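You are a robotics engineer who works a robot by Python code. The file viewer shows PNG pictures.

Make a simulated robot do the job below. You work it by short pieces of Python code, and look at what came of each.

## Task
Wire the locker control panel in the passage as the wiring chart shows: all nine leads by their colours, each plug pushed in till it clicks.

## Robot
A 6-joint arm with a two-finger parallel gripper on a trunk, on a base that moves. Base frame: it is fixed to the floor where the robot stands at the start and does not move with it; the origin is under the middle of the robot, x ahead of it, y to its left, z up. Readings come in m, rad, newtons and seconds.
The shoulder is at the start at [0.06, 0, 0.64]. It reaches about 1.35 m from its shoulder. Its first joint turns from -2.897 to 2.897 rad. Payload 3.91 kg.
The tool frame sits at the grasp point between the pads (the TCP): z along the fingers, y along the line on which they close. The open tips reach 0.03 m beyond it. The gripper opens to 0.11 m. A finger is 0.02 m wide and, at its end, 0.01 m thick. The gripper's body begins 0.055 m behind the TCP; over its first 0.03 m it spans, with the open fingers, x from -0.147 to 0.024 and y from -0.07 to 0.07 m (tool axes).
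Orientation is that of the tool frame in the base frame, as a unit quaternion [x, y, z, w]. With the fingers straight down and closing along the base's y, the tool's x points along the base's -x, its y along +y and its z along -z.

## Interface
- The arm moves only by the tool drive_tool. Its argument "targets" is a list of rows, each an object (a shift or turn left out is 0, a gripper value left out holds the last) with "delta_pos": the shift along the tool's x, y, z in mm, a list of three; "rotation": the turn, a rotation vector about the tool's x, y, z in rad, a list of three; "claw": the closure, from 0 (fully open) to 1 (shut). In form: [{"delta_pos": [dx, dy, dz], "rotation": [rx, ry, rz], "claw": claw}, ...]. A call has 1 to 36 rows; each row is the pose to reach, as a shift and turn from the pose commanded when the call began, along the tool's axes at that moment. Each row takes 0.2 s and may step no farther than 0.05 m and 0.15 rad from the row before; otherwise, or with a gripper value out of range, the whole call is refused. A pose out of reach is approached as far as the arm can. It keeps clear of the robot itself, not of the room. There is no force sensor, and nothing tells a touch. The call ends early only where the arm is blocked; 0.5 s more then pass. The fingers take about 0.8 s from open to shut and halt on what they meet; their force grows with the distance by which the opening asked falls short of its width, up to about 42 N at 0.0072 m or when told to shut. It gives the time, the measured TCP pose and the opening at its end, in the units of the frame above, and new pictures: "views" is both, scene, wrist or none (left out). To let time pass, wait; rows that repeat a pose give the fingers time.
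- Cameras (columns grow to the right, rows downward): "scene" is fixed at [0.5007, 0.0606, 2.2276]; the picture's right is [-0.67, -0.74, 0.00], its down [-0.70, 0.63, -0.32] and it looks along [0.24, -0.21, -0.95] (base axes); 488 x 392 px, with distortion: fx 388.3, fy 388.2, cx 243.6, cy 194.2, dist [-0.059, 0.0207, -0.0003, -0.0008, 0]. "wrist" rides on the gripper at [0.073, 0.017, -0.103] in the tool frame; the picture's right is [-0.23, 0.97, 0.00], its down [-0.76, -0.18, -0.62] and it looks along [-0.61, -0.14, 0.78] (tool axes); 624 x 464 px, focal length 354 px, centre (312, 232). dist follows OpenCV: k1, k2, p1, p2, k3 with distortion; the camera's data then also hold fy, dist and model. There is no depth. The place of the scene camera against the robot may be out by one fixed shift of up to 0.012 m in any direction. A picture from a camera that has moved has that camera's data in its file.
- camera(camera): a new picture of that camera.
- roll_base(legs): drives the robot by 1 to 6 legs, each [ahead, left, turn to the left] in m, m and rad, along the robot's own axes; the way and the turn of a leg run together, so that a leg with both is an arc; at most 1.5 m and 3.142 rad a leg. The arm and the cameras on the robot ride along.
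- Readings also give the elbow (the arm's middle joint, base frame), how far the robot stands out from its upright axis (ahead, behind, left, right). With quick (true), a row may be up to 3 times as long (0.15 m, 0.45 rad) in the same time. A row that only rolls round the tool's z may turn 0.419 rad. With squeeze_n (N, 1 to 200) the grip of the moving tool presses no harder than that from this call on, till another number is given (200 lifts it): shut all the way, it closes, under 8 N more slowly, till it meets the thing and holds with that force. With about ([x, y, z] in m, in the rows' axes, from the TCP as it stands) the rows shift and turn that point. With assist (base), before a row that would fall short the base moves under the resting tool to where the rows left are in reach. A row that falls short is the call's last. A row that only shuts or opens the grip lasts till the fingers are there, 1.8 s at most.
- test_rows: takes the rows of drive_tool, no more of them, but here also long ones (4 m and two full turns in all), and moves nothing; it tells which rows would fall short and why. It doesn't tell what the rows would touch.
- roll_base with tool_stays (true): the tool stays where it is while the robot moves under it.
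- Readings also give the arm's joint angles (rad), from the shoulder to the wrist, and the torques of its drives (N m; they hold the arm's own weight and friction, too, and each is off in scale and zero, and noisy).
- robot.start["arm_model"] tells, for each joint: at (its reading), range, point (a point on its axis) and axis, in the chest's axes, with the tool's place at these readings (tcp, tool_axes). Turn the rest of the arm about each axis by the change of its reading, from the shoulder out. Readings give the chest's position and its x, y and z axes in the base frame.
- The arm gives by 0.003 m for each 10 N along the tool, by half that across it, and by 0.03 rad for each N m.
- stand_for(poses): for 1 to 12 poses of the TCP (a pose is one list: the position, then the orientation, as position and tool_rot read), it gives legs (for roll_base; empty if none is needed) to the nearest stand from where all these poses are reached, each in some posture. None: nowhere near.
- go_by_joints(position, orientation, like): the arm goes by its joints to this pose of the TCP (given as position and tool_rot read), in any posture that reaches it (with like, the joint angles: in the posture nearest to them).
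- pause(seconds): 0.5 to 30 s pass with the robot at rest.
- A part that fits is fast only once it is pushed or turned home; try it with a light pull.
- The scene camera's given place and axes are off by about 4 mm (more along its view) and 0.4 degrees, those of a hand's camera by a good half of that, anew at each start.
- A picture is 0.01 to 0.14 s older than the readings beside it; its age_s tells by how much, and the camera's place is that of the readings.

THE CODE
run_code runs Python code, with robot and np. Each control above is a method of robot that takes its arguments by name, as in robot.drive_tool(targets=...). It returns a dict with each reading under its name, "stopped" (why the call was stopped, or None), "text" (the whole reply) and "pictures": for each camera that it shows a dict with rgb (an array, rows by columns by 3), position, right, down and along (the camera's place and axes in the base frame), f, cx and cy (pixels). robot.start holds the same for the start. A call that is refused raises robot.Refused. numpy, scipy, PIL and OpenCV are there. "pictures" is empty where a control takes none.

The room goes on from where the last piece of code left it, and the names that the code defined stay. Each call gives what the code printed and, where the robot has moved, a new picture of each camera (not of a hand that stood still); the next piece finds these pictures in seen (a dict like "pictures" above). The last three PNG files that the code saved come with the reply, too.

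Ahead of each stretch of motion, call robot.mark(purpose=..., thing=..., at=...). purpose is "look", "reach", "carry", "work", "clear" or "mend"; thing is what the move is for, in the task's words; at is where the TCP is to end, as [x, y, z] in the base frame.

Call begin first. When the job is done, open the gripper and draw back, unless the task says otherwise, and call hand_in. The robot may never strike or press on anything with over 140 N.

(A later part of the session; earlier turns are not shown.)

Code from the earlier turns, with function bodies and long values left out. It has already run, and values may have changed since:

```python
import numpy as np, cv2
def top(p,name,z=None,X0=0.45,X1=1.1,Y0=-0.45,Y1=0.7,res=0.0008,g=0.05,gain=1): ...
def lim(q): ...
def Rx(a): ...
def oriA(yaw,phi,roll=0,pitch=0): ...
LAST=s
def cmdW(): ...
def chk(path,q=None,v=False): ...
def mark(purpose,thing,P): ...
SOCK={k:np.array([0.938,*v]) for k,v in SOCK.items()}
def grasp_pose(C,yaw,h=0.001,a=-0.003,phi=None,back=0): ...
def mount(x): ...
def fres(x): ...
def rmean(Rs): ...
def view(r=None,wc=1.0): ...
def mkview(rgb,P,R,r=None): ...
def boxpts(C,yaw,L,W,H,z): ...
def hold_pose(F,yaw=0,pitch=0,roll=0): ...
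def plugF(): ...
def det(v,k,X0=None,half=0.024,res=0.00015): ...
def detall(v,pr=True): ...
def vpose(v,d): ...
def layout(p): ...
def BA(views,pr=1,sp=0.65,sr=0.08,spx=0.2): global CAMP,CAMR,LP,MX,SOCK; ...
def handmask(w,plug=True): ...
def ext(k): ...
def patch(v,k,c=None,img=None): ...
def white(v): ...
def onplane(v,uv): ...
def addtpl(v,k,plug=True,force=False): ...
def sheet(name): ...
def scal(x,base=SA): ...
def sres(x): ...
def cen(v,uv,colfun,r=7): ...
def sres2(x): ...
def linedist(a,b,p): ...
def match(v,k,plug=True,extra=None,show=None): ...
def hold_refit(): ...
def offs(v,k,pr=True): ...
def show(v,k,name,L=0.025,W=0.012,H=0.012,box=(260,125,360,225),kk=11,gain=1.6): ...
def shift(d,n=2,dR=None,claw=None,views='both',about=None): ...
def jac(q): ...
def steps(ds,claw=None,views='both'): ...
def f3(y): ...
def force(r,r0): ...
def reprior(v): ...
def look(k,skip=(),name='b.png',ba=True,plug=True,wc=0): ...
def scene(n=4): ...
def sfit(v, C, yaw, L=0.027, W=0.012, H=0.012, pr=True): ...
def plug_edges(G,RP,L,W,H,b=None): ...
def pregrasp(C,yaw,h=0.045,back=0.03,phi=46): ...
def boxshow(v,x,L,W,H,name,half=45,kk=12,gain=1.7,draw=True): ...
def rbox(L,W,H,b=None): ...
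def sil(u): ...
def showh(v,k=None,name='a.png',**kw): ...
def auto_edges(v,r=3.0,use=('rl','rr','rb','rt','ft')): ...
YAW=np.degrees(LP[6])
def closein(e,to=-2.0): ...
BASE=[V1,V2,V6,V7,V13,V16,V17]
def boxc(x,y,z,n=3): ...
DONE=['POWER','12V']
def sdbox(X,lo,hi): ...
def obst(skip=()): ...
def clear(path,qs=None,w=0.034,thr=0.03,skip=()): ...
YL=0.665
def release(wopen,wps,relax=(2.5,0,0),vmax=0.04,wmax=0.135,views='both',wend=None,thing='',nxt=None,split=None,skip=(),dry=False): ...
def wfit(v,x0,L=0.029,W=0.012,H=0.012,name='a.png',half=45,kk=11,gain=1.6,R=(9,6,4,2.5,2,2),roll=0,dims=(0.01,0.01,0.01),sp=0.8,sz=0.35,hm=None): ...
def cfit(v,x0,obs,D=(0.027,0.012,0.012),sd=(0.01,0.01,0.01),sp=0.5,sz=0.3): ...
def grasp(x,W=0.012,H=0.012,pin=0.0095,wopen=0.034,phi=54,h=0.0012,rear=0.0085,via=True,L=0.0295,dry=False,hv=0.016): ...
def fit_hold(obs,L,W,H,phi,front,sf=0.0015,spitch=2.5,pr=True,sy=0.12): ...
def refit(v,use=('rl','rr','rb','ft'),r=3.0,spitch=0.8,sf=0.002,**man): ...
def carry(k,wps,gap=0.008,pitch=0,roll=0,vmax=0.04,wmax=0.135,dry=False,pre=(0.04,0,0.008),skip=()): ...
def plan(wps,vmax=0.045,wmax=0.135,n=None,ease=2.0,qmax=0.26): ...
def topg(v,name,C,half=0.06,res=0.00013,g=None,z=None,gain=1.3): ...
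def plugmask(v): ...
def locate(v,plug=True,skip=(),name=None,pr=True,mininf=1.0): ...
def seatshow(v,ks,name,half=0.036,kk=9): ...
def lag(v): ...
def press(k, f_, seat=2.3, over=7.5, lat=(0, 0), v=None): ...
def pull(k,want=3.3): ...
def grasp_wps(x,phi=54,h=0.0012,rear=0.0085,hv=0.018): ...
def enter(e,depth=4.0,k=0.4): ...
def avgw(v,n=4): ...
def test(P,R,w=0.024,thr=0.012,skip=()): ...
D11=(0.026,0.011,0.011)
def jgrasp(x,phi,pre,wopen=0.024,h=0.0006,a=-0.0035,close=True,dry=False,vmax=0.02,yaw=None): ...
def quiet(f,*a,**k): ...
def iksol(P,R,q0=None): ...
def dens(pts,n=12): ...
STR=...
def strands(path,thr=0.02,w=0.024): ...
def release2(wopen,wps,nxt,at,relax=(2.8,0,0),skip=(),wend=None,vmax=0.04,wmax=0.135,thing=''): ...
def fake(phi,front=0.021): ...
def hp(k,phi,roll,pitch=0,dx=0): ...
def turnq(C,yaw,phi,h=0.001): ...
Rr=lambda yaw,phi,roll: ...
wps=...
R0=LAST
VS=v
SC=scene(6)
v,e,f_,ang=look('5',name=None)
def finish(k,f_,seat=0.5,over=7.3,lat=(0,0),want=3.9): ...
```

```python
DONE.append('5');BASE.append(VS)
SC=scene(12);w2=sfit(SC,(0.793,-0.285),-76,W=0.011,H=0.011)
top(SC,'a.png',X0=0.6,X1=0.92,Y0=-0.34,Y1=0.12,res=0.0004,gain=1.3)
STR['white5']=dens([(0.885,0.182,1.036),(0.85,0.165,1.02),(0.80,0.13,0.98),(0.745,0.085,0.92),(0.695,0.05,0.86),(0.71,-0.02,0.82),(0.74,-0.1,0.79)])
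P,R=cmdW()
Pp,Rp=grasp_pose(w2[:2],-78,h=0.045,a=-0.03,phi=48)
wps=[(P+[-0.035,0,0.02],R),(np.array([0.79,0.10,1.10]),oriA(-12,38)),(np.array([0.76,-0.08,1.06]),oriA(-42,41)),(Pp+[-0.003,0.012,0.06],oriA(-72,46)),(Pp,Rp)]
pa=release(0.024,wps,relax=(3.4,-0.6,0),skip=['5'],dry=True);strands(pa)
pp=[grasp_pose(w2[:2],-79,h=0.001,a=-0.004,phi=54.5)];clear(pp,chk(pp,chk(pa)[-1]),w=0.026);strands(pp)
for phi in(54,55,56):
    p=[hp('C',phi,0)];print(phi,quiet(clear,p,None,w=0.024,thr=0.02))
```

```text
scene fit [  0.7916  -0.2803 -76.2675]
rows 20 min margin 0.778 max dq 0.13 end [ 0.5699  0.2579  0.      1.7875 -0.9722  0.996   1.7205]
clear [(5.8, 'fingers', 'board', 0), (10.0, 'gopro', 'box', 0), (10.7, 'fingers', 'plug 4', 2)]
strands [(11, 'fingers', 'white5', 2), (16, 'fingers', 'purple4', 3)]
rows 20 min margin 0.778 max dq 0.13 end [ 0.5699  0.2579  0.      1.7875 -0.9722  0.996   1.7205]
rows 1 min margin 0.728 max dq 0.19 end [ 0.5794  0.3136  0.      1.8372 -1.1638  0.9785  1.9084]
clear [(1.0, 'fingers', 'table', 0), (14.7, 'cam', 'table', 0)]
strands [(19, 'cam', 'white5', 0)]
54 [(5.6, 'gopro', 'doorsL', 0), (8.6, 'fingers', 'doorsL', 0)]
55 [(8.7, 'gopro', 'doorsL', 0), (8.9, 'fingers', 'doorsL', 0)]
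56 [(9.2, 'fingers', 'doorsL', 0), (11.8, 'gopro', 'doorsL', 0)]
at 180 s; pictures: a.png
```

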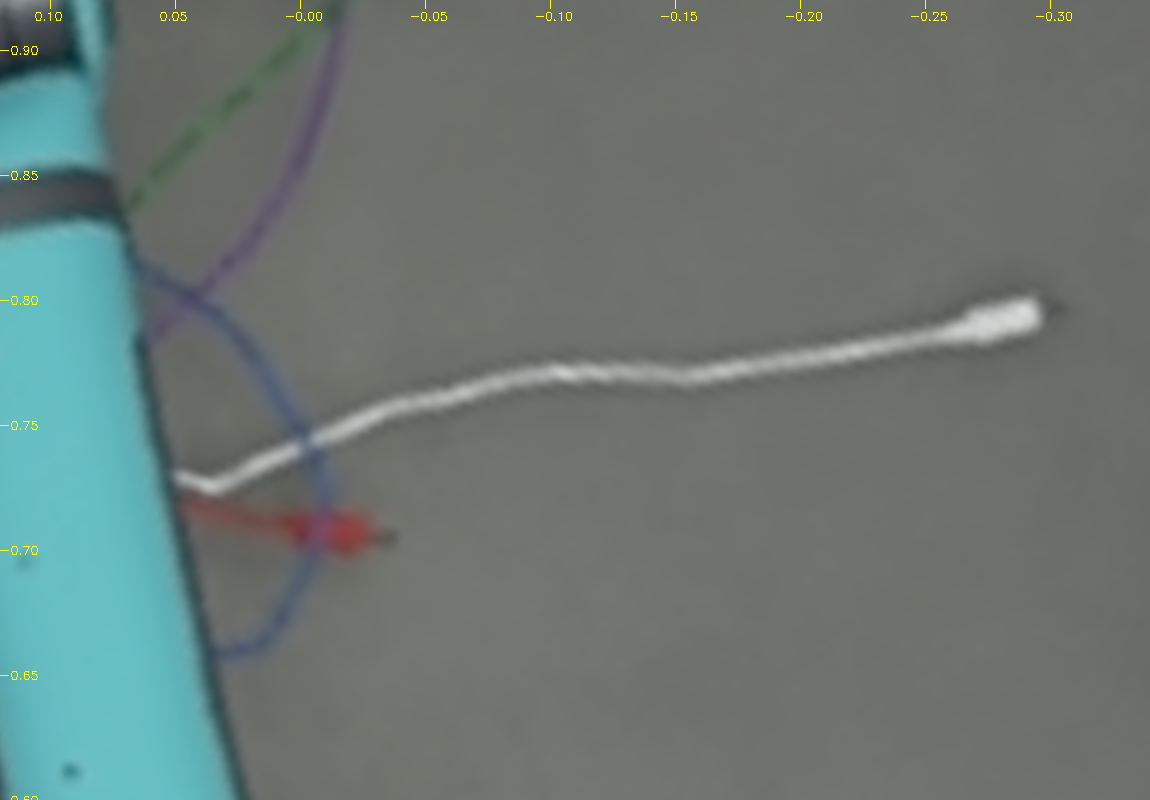

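```python
release2(0.024,wps,'white lead, second plug',pp[0][0],relax=(3.4,-0.6,0),skip=['5'],wend=0.028,vmax=0.044)
V60=avgw(view())
boxshow(V60,w2,0.026,0.011,0.011,'a.png',gain=1.4)
SC=scene(12);top(SC,'c.png',X0=0.55,X1=1.0,Y0=-0.15,Y1=0.42,res=0.0004,gain=1.3)
```

```text
rows 18 min margin 0.778 max dq 0.15 end [ 0.5699  0.2579  0.      1.7875 -0.9722  0.996   1.7205]
clear [(5.8, 'fingers', 'board', 0), (10.0, 'gopro', 'box', 0), (10.8, 'fingers', 'plug 4', 2)]
strands [(10, 'fingers', 'white5', 2), (17, 'fingers', 'purple4', 2)]
t 184.2 P [ 0.7812 -0.2349  0.8526] err mm [-0.8901  0.7589 -2.4054] rot err deg [ 0.0822 -0.1197  0.0651] w 0.0279
at 184 s; pictures: scene, wrist, a.png, c.png
```

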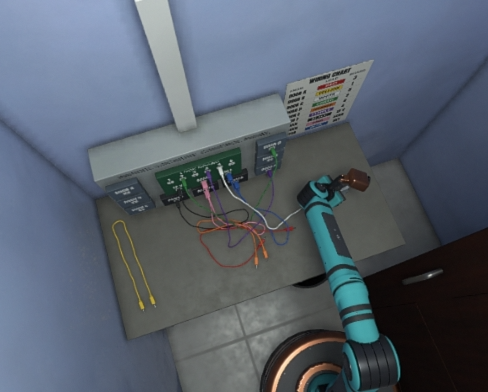

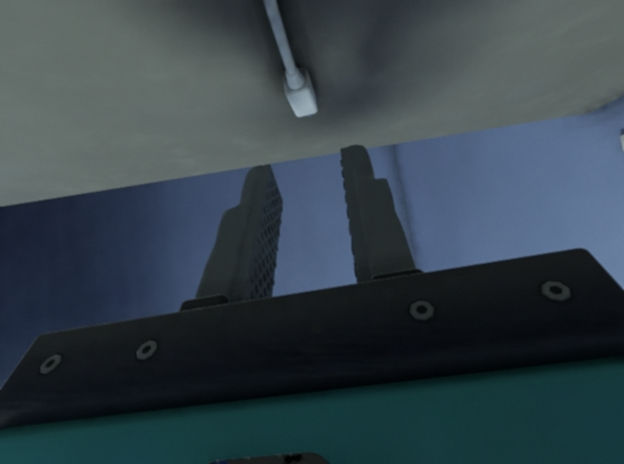

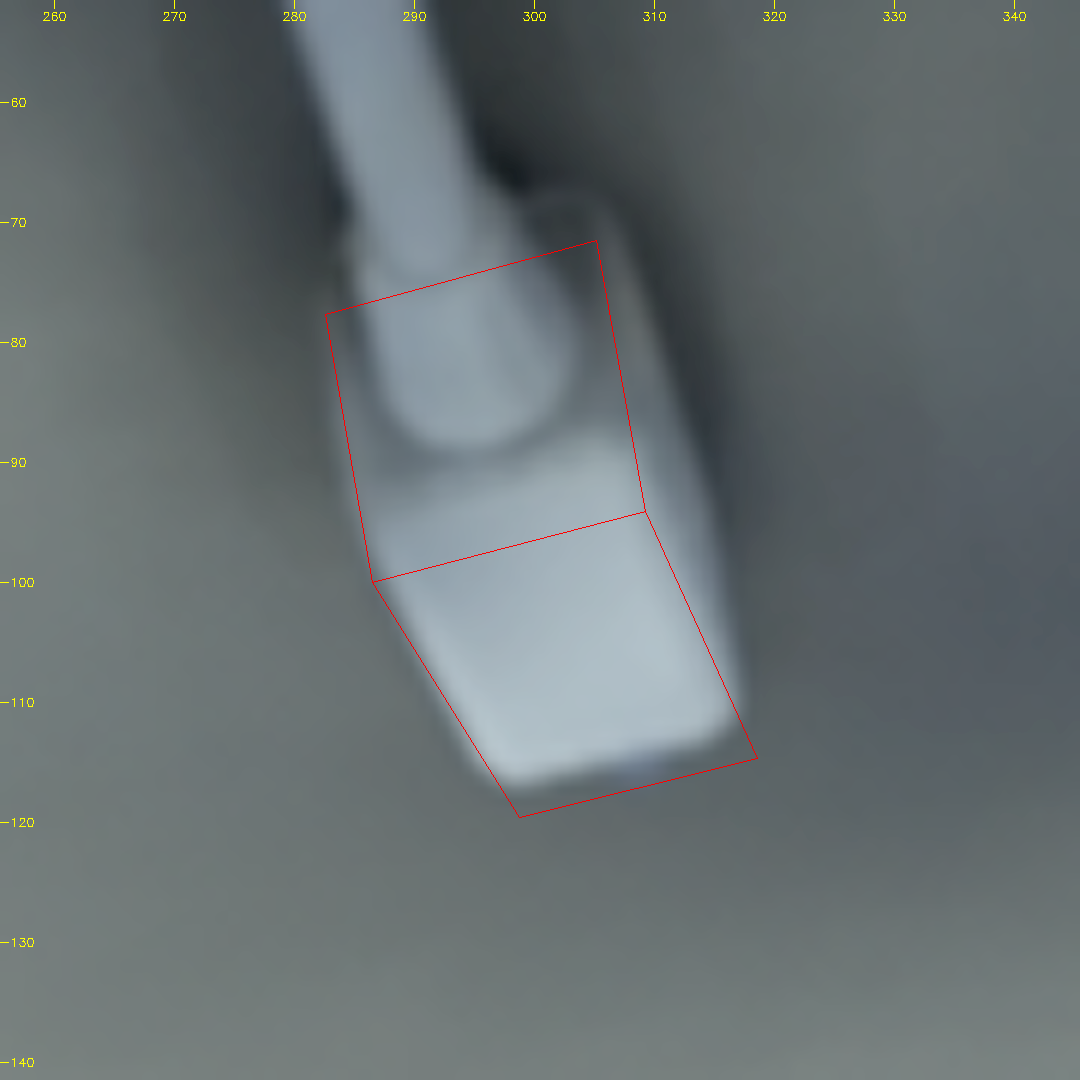

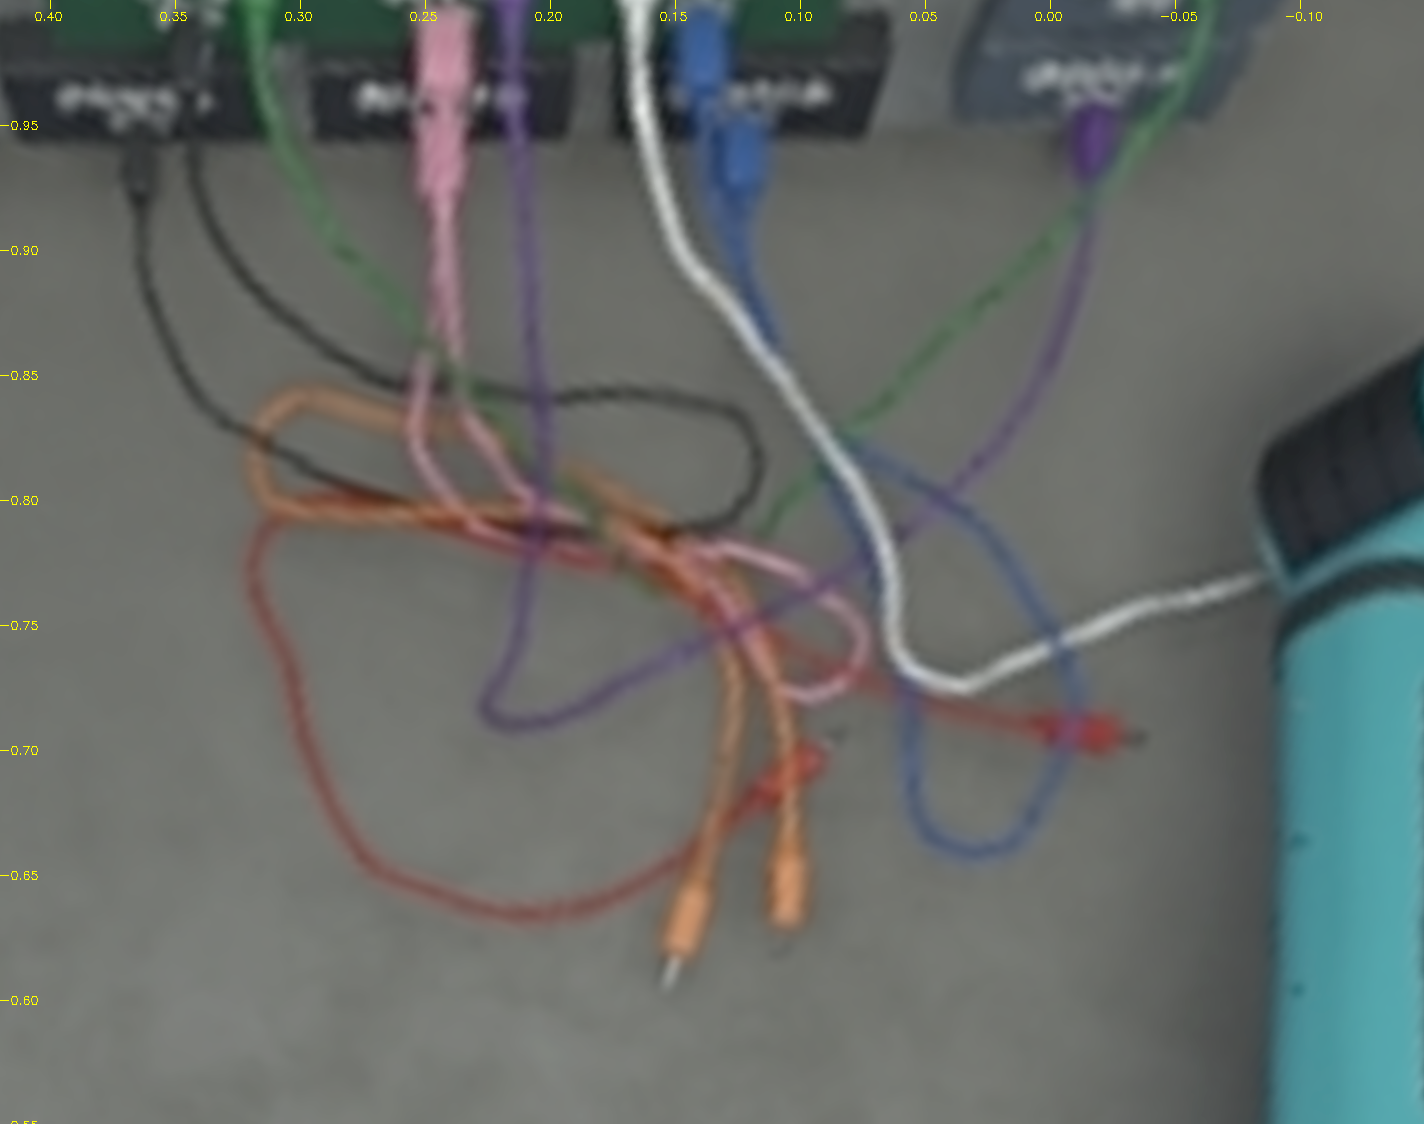

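```python
xw2=cfit(V60,w2,dict(rb0=(282,73.5),rb1=(305.5,67.3),rt0=(285.3,96),rt1=(309.3,90),ft0=(297,117.6),ft1=(317.6,112.3)),D=D11)
pre=[(-0.009,0.017,53)]
V61=jgrasp(xw2,55,pre,wopen=0.028,yaw=-77,a=-0.0045,h=0.0012)
showh(V61,None,'a.png',gain=1.6)
```

```text
corner fit [ 791.1 -276.6  -77.9    0.1   -0.3   26.    11.    11. ] max res 0.6 shift mm [-0.5  3.7]
rows 5 min margin 0.710 max dq 0.08 end [ 0.5755  0.3029  0.      1.8559 -1.189   0.9545  1.9109]
clear [(1.2, 'fingers', 'table', 4), (13.7, 'cam', 'table', 4)]
t 186.1 P [ 0.7863 -0.2531  0.8072] err mm [ 0.5101  0.7205 -1.8988] rot err deg [ 0.2387 -0.1018  0.0258] w 0.0108
at 186 s; pictures: scene, wrist, a.png
```

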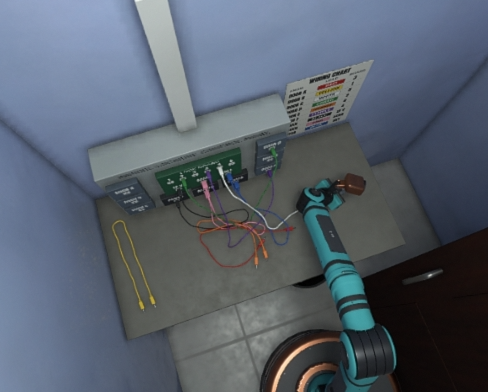

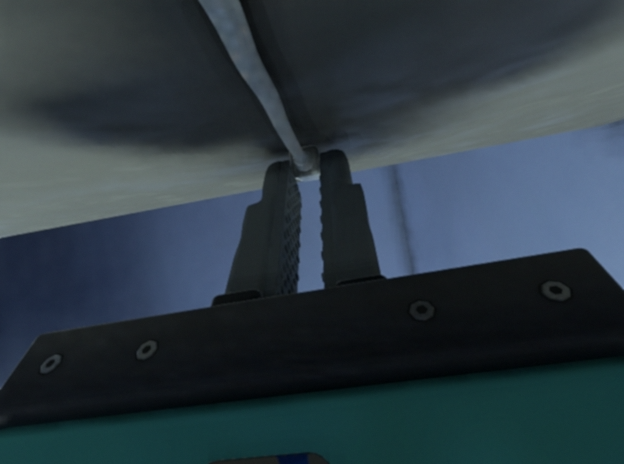

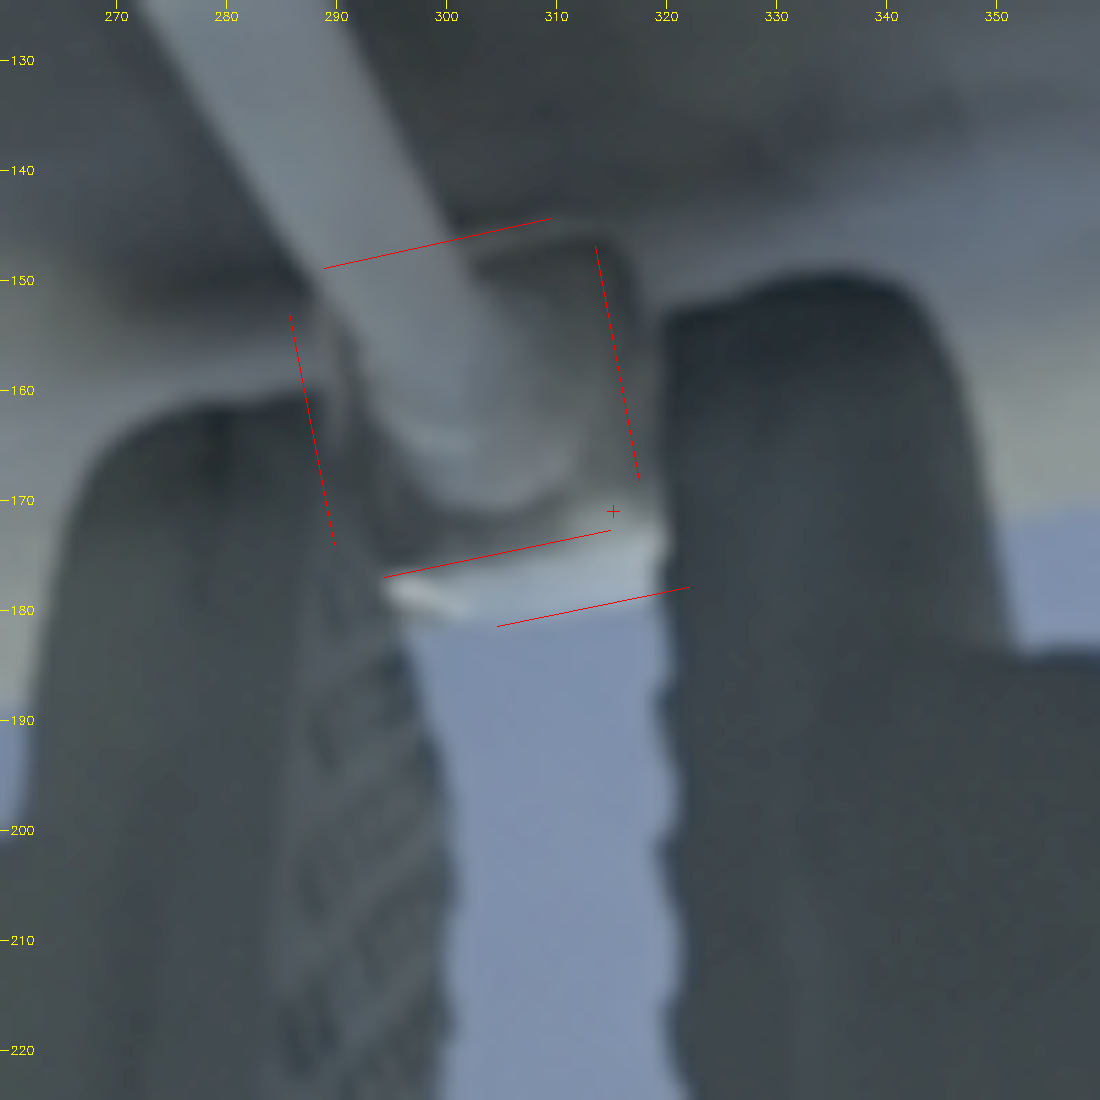

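```python
o=refit(V61,use=(),rl=[(288.6,155),(292,173)],ft=[(303,181.6),(316,179.0)],rb=[(304,147),(312,145.3)],rr=[(316.3,149),(317.8,157)],spitch=0.8,sf=0.003)
showh(V61,None,'a.png',gain=1.6)
F=plugF();print(F)
wps=[hold_pose(F+[-0.003,0.004,0.06],-74,2),hold_pose([0.745,-0.22,1.04],-55,6),hold_pose([0.70,-0.03,1.19],-30,6),hold_pose([0.70,0.22,1.21],-8,6),hold_pose([0.755,0.43,1.08],2,5),hold_pose([0.815,0.488,0.94],1,2)]
AIM=np.array([0.15,0.45])
pa=carry('C',wps,dry=True,vmax=0.046);strands(pa,w=0.011)
qs=chk(pa,v=True)
```

```text
hold front,y,up,pitch [24.13  0.1   2.76  0.21] [1.16 0.11 0.17 0.48] res [ 0.2  0.3 -0.2  0.   0.1  0.2 -1.2 -1.1]
[ 0.7956 -0.2957  0.7865]
rows 31 min margin 0.705 max dq 0.13 end [-0.2185  0.3791  0.      1.5729 -1.0399  0.5903  1.3453]
clear [(9.6, 'fingers', 'table', 0), (12.1, 'fingers', 'doorsL', 31), (12.5, 'gopro', 'doorsL', 31)]
strands [(16, 'cam', 'white5', 0)]
[[ 0.574   0.295   0.      1.861  -1.187   0.955   1.915 ]
 [ 0.5767  0.2939  0.      1.8499 -1.1762  0.9531  1.888 ]
 [ 0.5798  0.2665  0.      1.8328 -1.1377  0.9496  1.8187]
 [ 0.5842  0.2203  0.      1.8079 -1.077   0.9405  1.7046]
 [ 0.585   0.1649  0.      1.7892 -1.0112  0.9283  1.5771]
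 [ 0.5815  0.1078  0.      1.7751 -0.9432  0.9188  1.4479]
 [ 0.5741  0.0523  0.      1.7606 -0.8717  0.914   1.3174]
 [ 0.5626  0.0006  0.      1.7423 -0.7972  0.9154  1.1872]
 [ 0.5444 -0.0448  0.      1.7191 -0.7249  0.9244  1.065 ]
 [ 0.5157 -0.0851  0.      1.6957 -0.6668  0.942   0.965 ]
 [ 0.4775 -0.1197  0.      1.6713 -0.6198  0.9644  0.8823]
 [ 0.4297 -0.148   0.      1.6465 -0.5822  0.9884  0.8146]
 [ 0.371  -0.1686  0.      1.6241 -0.5537  1.0095  0.7624]
 [ 0.3022 -0.1789  0.      1.611  -0.5339  1.0189  0.7284]
 [ 0.23   -0.1806  0.      1.6003 -0.5201  1.0233  0.7065]
 [ 0.1574 -0.1756  0.      1.5863 -0.5108  1.0277  0.6921]
 [ 0.0854 -0.1643  0.      1.5692 -0.5064  1.0318  0.6852]
 [ 0.0144 -0.147   0.      1.5491 -0.5081  1.0355  0.6872]
 [-0.0555 -0.1238  0.      1.527  -0.5195  1.039   0.7027]
 [-0.1166 -0.0943  0.      1.5176 -0.5368  1.0257  0.729 ]
 [-0.1638 -0.0608  0.      1.5213 -0.5546  0.9951  0.7586]
 [-0.2005 -0.0243  0.      1.5307 -0.5746  0.9558  0.7915]
 [-0.2294  0.0149  0.      1.5424 -0.5995  0.9128  0.8304]
 [-0.2523  0.0569  0.      1.555  -0.6332  0.8696  0.8804]
 [-0.2701  0.1005  0.      1.571  -0.6833  0.8282  0.9513]
 [-0.2829  0.1431  0.      1.5932 -0.7489  0.7834  1.0381]
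 [-0.2886  0.1871  0.      1.6161 -0.8253  0.7367  1.1332]
 [-0.2831  0.2325  0.      1.6372 -0.91    0.6874  1.231 ]
 [-0.2682  0.2798  0.      1.6541 -1.0116  0.6387  1.3393]
 [-0.2443  0.3331  0.      1.6301 -1.0618  0.6054  1.3836]
 [-0.2249  0.3678  0.      1.589  -1.0481  0.593   1.3581]
 [-0.2185  0.3791  0.      1.5729 -1.0399  0.5903  1.3453]]
rows 31 min margin 0.705 max dq 0.13 end [-0.2185  0.3791  0.      1.5729 -1.0399  0.5903  1.3453]
at 186 s; pictures: a.png
```

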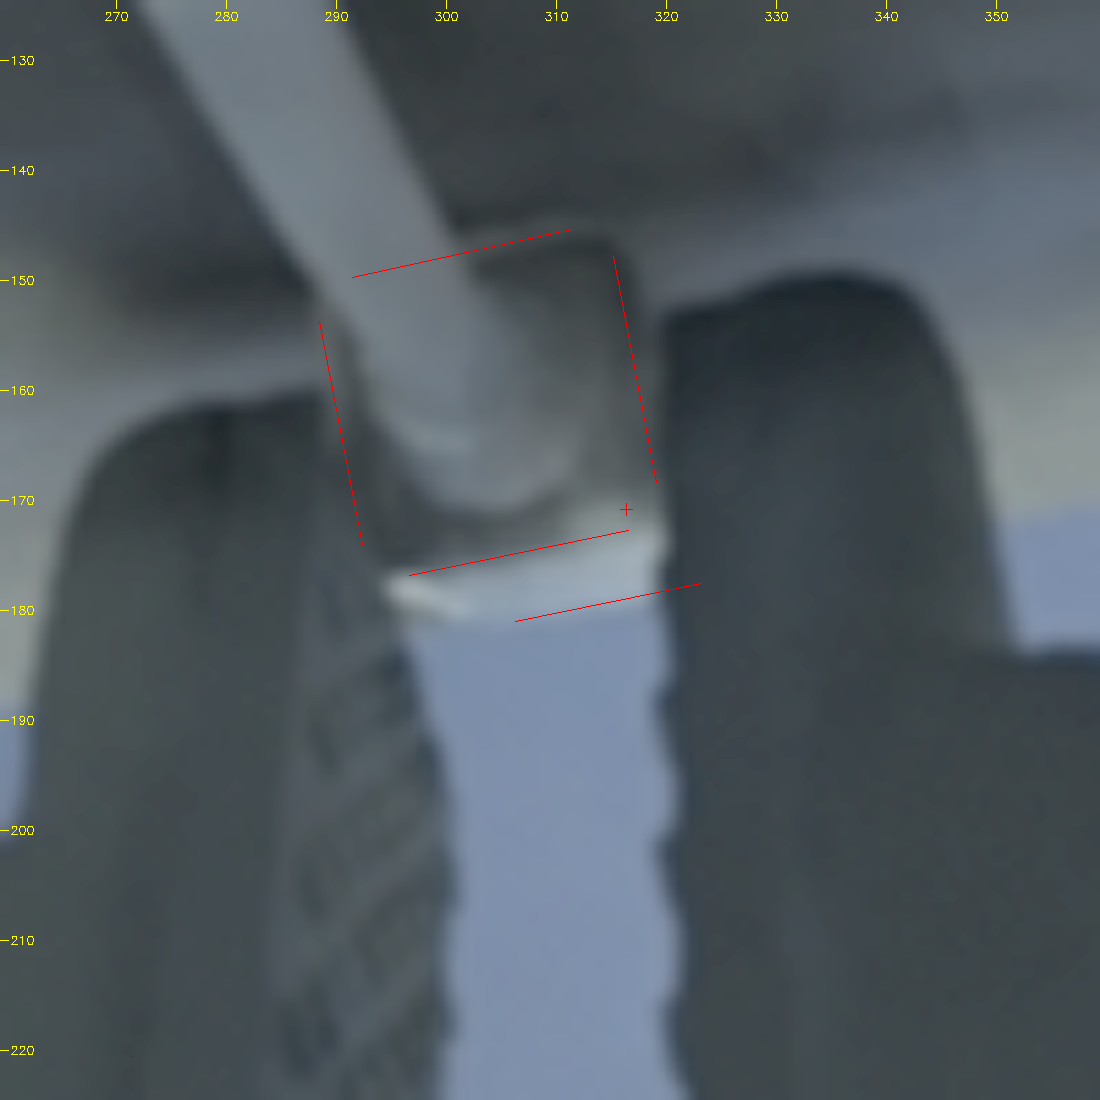

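```python
mark('carry','white lead, second plug to DOOR C',hold_pose(SOCK['C']-[0.022,0,0],YAW)[0])
quiet(carry,'C',wps,vmax=0.045)
VIEWS=BASE.copy();v,e,f_,ang=look('C',wc=1);R0=LAST;VS=v
showh(avgw(v),'C','a.png')
SC=scene(8);top(SC,'c.png',X0=0.52,X1=1.0,Y0=-0.15,Y1=0.66,res=0.0006,gain=1.4)
```

```text
C tpl [ 1.3 -1.4] inf 0 bad 0.44 REJ; POWER tpl [ 0. -1.] inf 15 bad 0.02
layout [ 927.4  244.6 1062.6 1036.6  959.6  855.5    6.3    0.1] sd [0.7 0.2 0.3 0.3 0.3 0.3 1.3 0.4]
mount [ 0.84  1.59  1.43  0.03 -0.08  0.15  0.86] [0.36 0.24 0.62 0.06 0.04 0.05 0.22] chi2 71 183
[ 0.09 -0.07  0.77 -0.02 -0.01  0.  ] {'POWER': (0.0, 0.0)}
tau [1.68, -45.44, -0.21, -19.76, -0.73, -0.66, 0.12]
C tip mm [-7.94  0.03  2.74] front mm [-21.94   0.03   2.72] yaw,pitch,roll [-0.01 -0.09 -0.11] pose-cmd [ 0.34 -0.17  2.04]
at 193 s; pictures: scene, wrist, b.png, a.png, c.png
```

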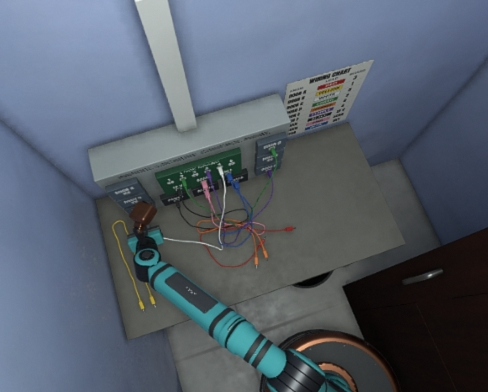

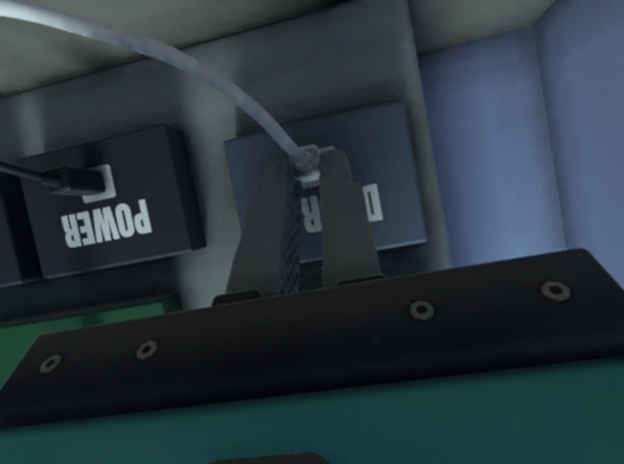

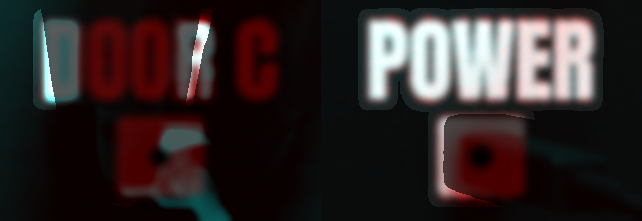

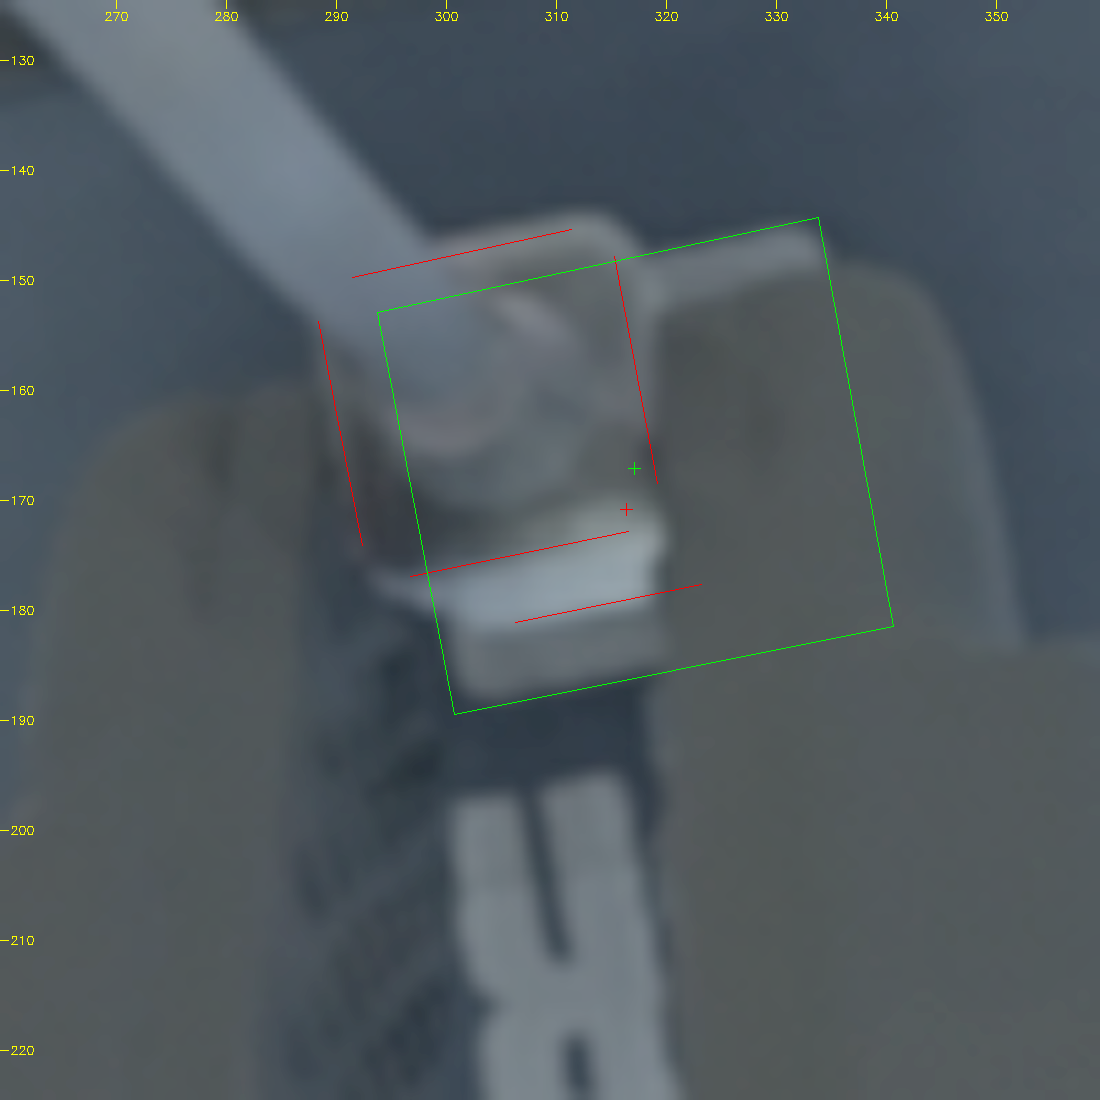

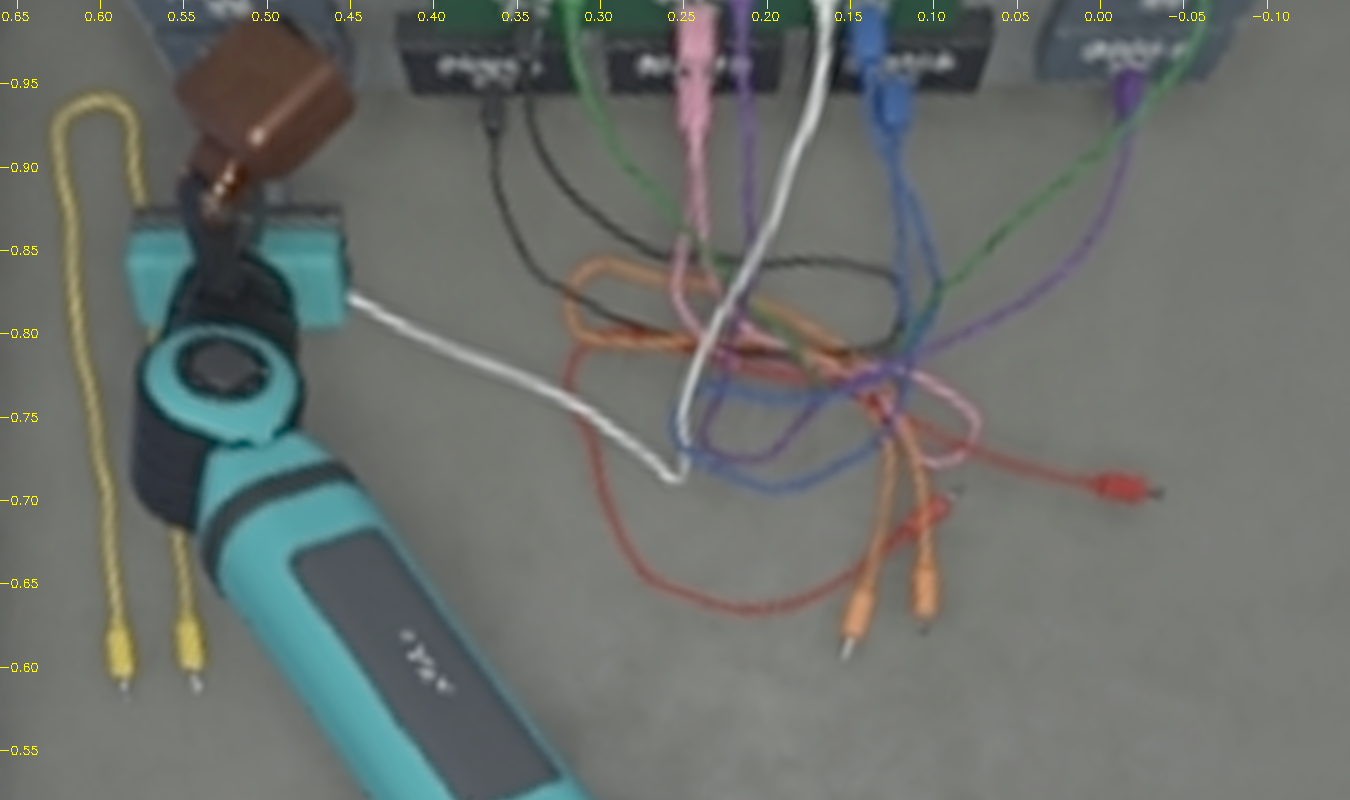

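```python
mark('work','white lead, second plug into DOOR C',hold_pose(SOCK['C'],YAW)[0])
AIM=np.array([0.15,0.3])
enter(e,7.0)
v,e,f_,ang=look('C',name=None);print('F',np.round(force(LAST,R0),1))
showh(avgw(v),'C','a.png')
```

```text
cmd [14.94  0.05 -1.63]
t 195.1 P [0.8731 0.489  0.8952] err mm [-2.3236 -0.5193  1.131 ] rot err deg [-0.0572 -0.1842 -0.0007] w 0.0108
POWER tpl [-0.2 -0.6] inf 14 bad 0.02
layout [ 927.4  244.6 1062.5 1036.5  959.5  855.5    6.5    0.1] sd [0.7 0.2 0.3 0.3 0.3 0.3 1.2 0.4]
mount [ 0.82  1.56  1.47  0.03 -0.08  0.15  0.85] [0.36 0.24 0.62 0.06 0.04 0.05 0.22] chi2 72 185
[ 0.13  0.06  0.44 -0.01 -0.01  0.01] {'POWER': (0.0, 0.0)}
tau [2.17, -42.76, 0.4, -20.58, -0.51, -0.76, 0.03]
C tip mm [5.22 0.27 0.22] front mm [-8.78  0.28  0.19] yaw,pitch,roll [-0.06 -0.11 -0.1 ] pose-cmd [-1.45  0.04  1.07]
F [-2.6 -1.1  1.6]
at 195 s; pictures: scene, wrist, a.png
```

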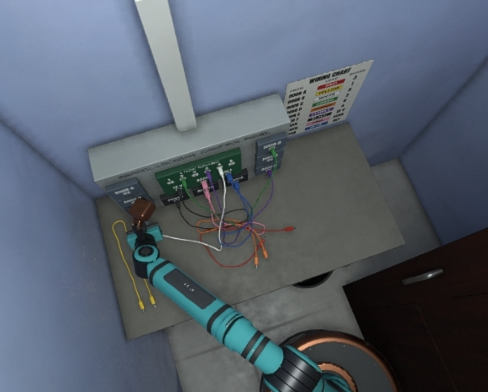

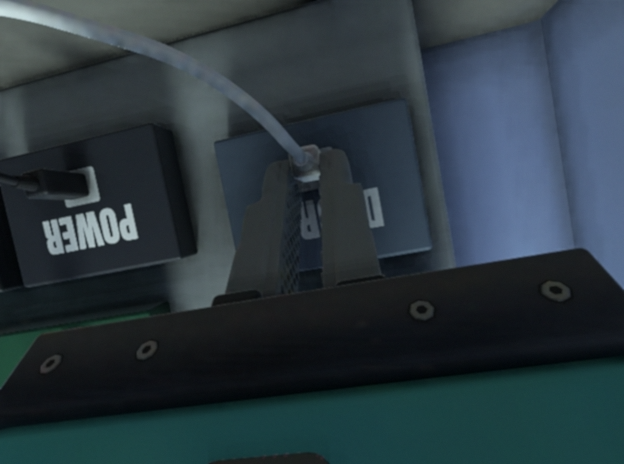

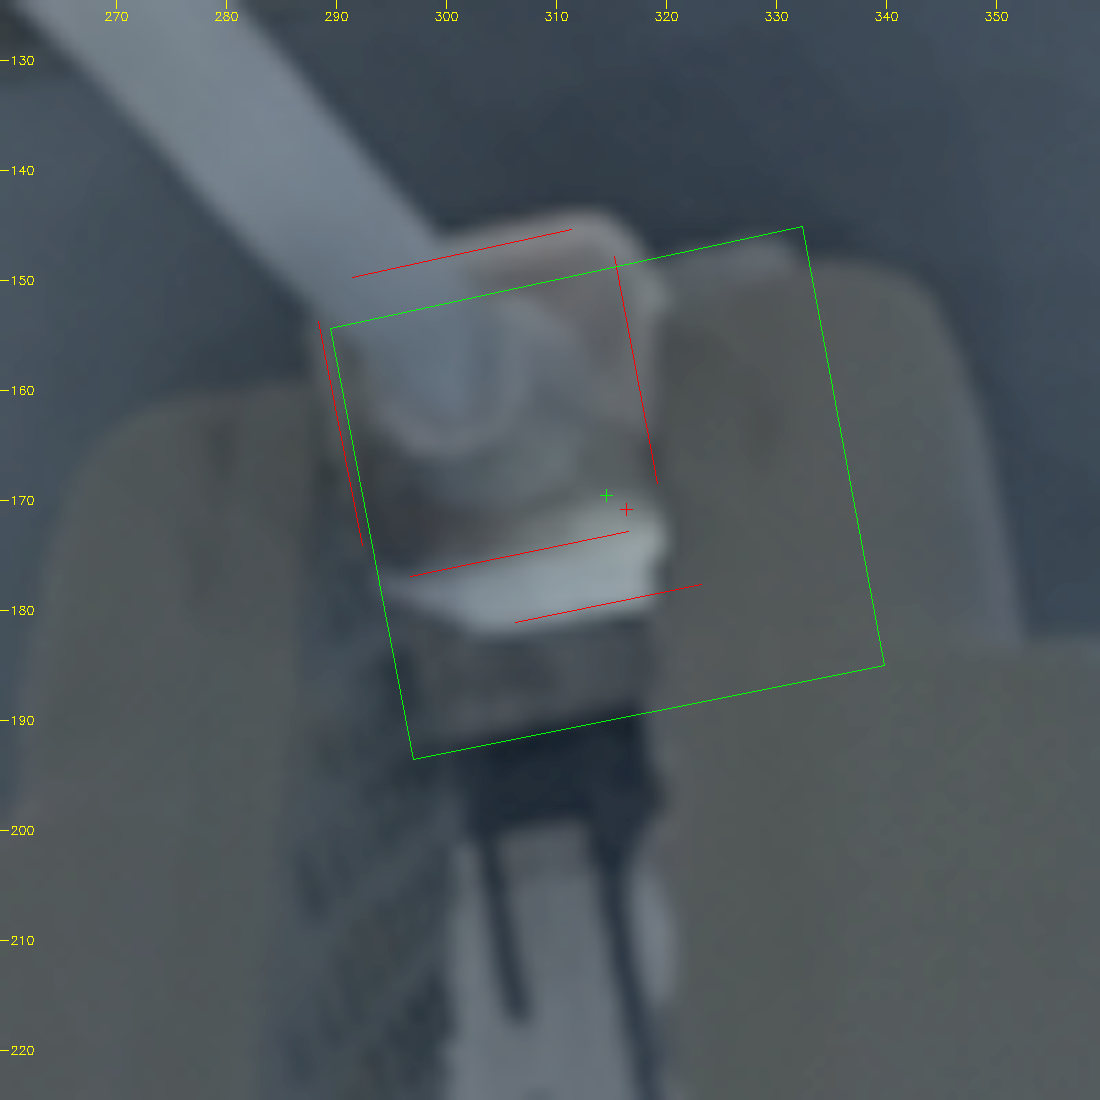

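```python
finish('C',f_,seat=1.0)
```

```text
C tip mm [15.22  0.59  0.13] front mm [1.22 0.67 0.21] yaw,pitch,roll [-0.34  0.32 -0.35] pose-cmd [-7.59  0.76  1.36]
press F [-19.9  -4.2   0.9]
C tip mm [14.93  0.57  0.21] front mm [0.93 0.57 0.04] yaw,pitch,roll [ 0.02 -0.69 -0.06] pose-cmd [3.71 0.34 0.46]
pull F [11.8  0.9  2.1] moved on pull mm -0.29
at 198 s; pictures: scene, wrist, a.png
```

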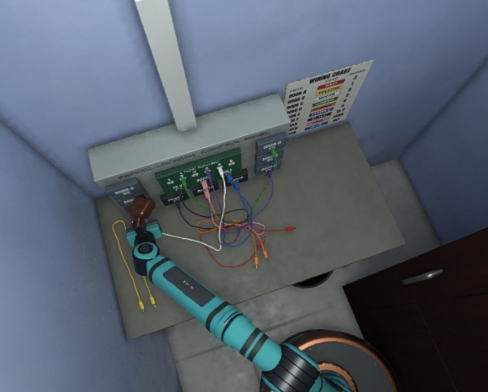

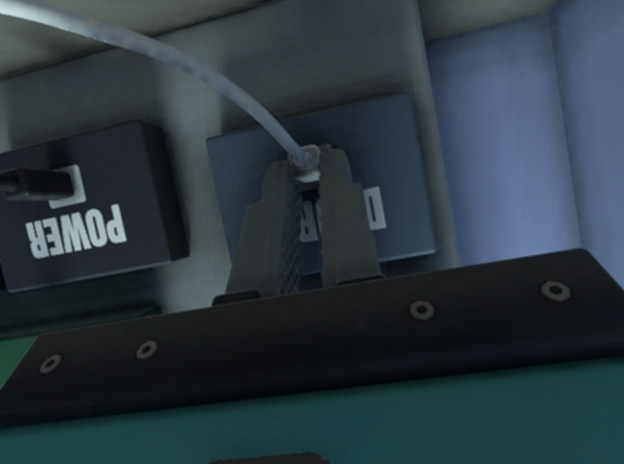

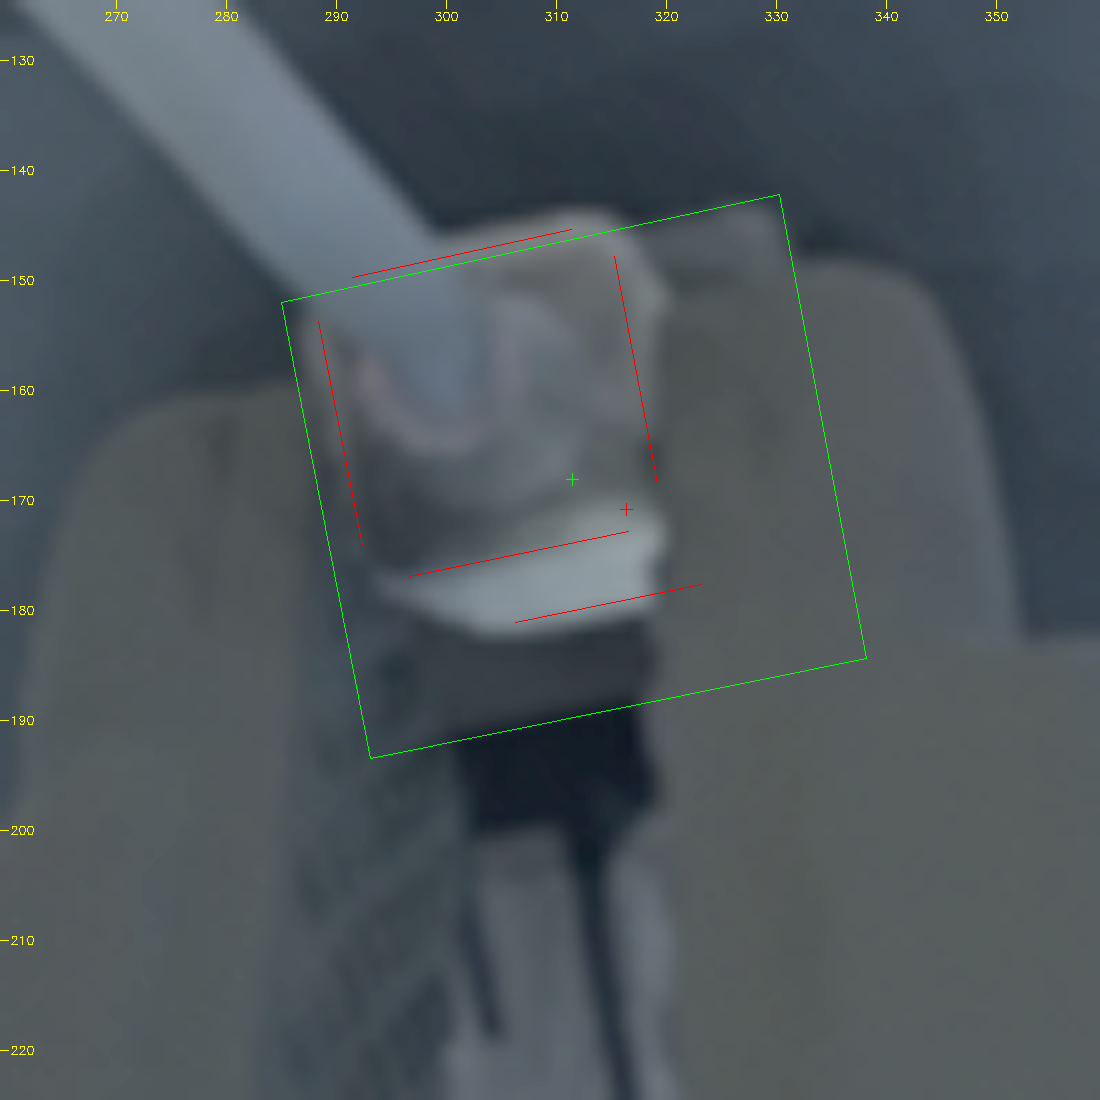

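```python
DONE.append('C')
SC=scene(16)
y1=sfit(SC,(0.608,0.588),186,W=0.011,H=0.011);y2=sfit(SC,(0.613,0.546),186,W=0.011,H=0.011)
print(YL)
for nm,C,ys in(('y2',y2,(170,178,186)),('y1',y1,(160,170))):
    for yaw in ys:
        for phi in(36,40,45,50):
            P,R,q,e=turnq(C,yaw,phi)
            c=[x[:3] for x in quiet(clear,[(P,R)],np.array([q,q]),w=0.024,thr=0.025) if x[1]!='fingers']
            print(nm,yaw,phi,np.round(q,2),'lim %.2f'%lim(q),c)
for phi in(36,40,44,48):
    print('1',phi,[q[:3] for q in quiet(clear,[hp('1',phi,0)],None,w=0.024,thr=0.02)])
    for roll in(-45,-30,-15,0,15,30):
        print('B',phi,roll,[q[:3] for q in quiet(clear,[hp('B',phi,roll)],None,w=0.024,thr=0.02) if q[1]!='fingers'])
```

```text
scene fit [  0.608    0.5877 185.8051]
scene fit [  0.6127   0.5459 186.1592]
0.665
y2 170 36 [-0.21  0.5   0.    1.45  0.44  1.65 -2.41] lim 0.35 []
y2 170 40 [-0.2   0.52  0.    1.43  0.48  1.71 -2.41] lim 0.30 []
y2 170 45 [-0.19  0.55  0.    1.42  0.53  1.77 -2.42] lim 0.24 []
y2 170 50 [-0.18  0.57  0.    1.4   0.58  1.83 -2.42] lim 0.18 []
y2 178 36 [-0.23  0.52  0.    1.41  0.38  1.71 -2.51] lim 0.30 []
y2 178 40 [-0.22  0.54  0.    1.39  0.42  1.77 -2.51] lim 0.24 []
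y2 178 45 [-0.21  0.57  0.    1.37  0.46  1.84 -2.51] lim 0.17 []
y2 178 50 [-0.2   0.6   0.    1.35  0.51  1.9  -2.51] lim 0.10 []
y2 186 36 [-0.25  0.54  0.    1.38  0.32  1.76 -2.61] lim 0.24 []
y2 186 40 [-0.24  0.56  0.    1.36  0.35  1.82 -2.61] lim 0.18 []
y2 186 45 [-0.23  0.59  0.    1.34  0.39  1.9  -2.61] lim 0.11 []
y2 186 50 [-0.22  0.62  0.    1.31  0.43  1.97 -2.6 ] lim 0.04 [(23.3, 'gopro', 'forearm')]
y1 160 36 [-0.24  0.5   0.    1.44  0.52  1.57 -2.24] lim 0.44 [(-3.6, 'gopro', 'left'), (18.1, 'body', 'left')]
y1 160 40 [-0.23  0.52  0.    1.43  0.57  1.61 -2.25] lim 0.39 [(0.2, 'gopro', 'left'), (20.3, 'body', 'left')]
y1 160 45 [-0.21  0.54  0.    1.42  0.63  1.67 -2.27] lim 0.34 [(5.1, 'gopro', 'left'), (23.0, 'body', 'left')]
y1 160 50 [-0.2   0.56  0.    1.41  0.69  1.72 -2.28] lim 0.28 [(9.9, 'gopro', 'left')]
y1 170 36 [-0.26  0.54  0.    1.39  0.46  1.66 -2.36] lim 0.35 [(-1.1, 'gopro', 'left'), (11.7, 'body', 'left')]
y1 170 40 [-0.25  0.56  0.    1.37  0.5   1.71 -2.37] lim 0.30 [(0.9, 'gopro', 'left'), (12.8, 'body', 'left')]
y1 170 45 [-0.23  0.58  0.    1.36  0.55  1.77 -2.37] lim 0.24 [(3.3, 'gopro', 'left'), (14.2, 'body', 'left')]
y1 170 50 [-0.22  0.61  0.    1.34  0.61  1.83 -2.37] lim 0.18 [(5.8, 'gopro', 'left'), (15.6, 'body', 'left')]
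1 36 [(4.9, 'fingers', 'board'), (8.6, 'gopro', 'box'), (10.8, 'fingers', 'plug 2')]
B 36 -45 [(-16.9, 'wrist', 'left'), (2.8, 'gopro', 'box'), (11.0, 'gopro', 'doorsL')]
B 36 -30 [(-15.8, 'gopro', 'box'), (-5.6, 'gopro', 'doorsL')]
B 36 -15 [(-18.8, 'gopro', 'box'), (-7.1, 'gopro', 'doorsL')]
B 36 0 [(-19.1, 'gopro', 'box'), (-7.3, 'gopro', 'doorsL')]
B 36 15 [(-19.3, 'gopro', 'box'), (-5.7, 'gopro', 'board'), (-4.9, 'gopro', 'doorsL')]
B 36 30 [(-26.1, 'gopro', 'board'), (-19.6, 'gopro', 'box'), (19.0, 'bracket', 'board')]
1 40 [(5.8, 'fingers', 'board'), (10.8, 'fingers', 'plug 2'), (13.9, 'gopro', 'box')]
B 40 -45 [(-10.5, 'wrist', 'left'), (12.7, 'gopro', 'box'), (13.3, 'gopro', 'doorsL')]
B 40 -30 [(-6.9, 'gopro', 'box'), (-4.1, 'gopro', 'doorsL')]
B 40 -15 [(-7.2, 'gopro', 'box'), (-4.1, 'gopro', 'doorsL')]
B 40 0 [(-7.4, 'gopro', 'box'), (-4.2, 'gopro', 'doorsL')]
B 40 15 [(-7.7, 'gopro', 'box'), (-3.4, 'gopro', 'board'), (-2.8, 'gopro', 'doorsL')]
B 40 30 [(-20.2, 'gopro', 'board'), (-7.9, 'gopro', 'box')]
1 44 [(6.7, 'fingers', 'board'), (10.8, 'fingers', 'plug 2')]
B 44 -45 [(-3.2, 'wrist', 'left'), (15.1, 'gopro', 'doorsL')]
B 44 -30 [(-2.9, 'gopro', 'doorsL'), (5.0, 'gopro', 'box')]
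B 44 -15 [(-1.8, 'gopro', 'doorsL'), (4.8, 'gopro', 'box')]
B 44 0 [(-1.8, 'gopro', 'doorsL'), (4.5, 'gopro', 'box')]
B 44 15 [(-1.0, 'gopro', 'board'), (-0.4, 'gopro', 'doorsL'), (4.2, 'gopro', 'box')]
B 44 30 [(-13.5, 'gopro', 'board'), (4.0, 'gopro', 'box')]
1 48 [(7.7, 'fingers', 'board'), (10.8, 'fingers', 'plug 2')]
B 48 -45 [(4.8, 'wrist', 'left')]
B 48 -30 [(0.1, 'gopro', 'doorsL'), (17.2, 'gopro', 'box')]
B 48 -15 [(1.1, 'gopro', 'doorsL'), (16.9, 'gopro', 'box')]
B 48 0 [(0.9, 'gopro', 'doorsL'), (16.6, 'gopro', 'box')]
B 48 15 [(5.6, 'gopro', 'doorsL'), (8.3, 'gopro', 'board'), (16.4, 'gopro', 'box')]
B 48 30 [(-7.3, 'gopro', 'board'), (16.1, 'gopro', 'box')]
at 198 s; pictures: none, as the robot has not moved
```

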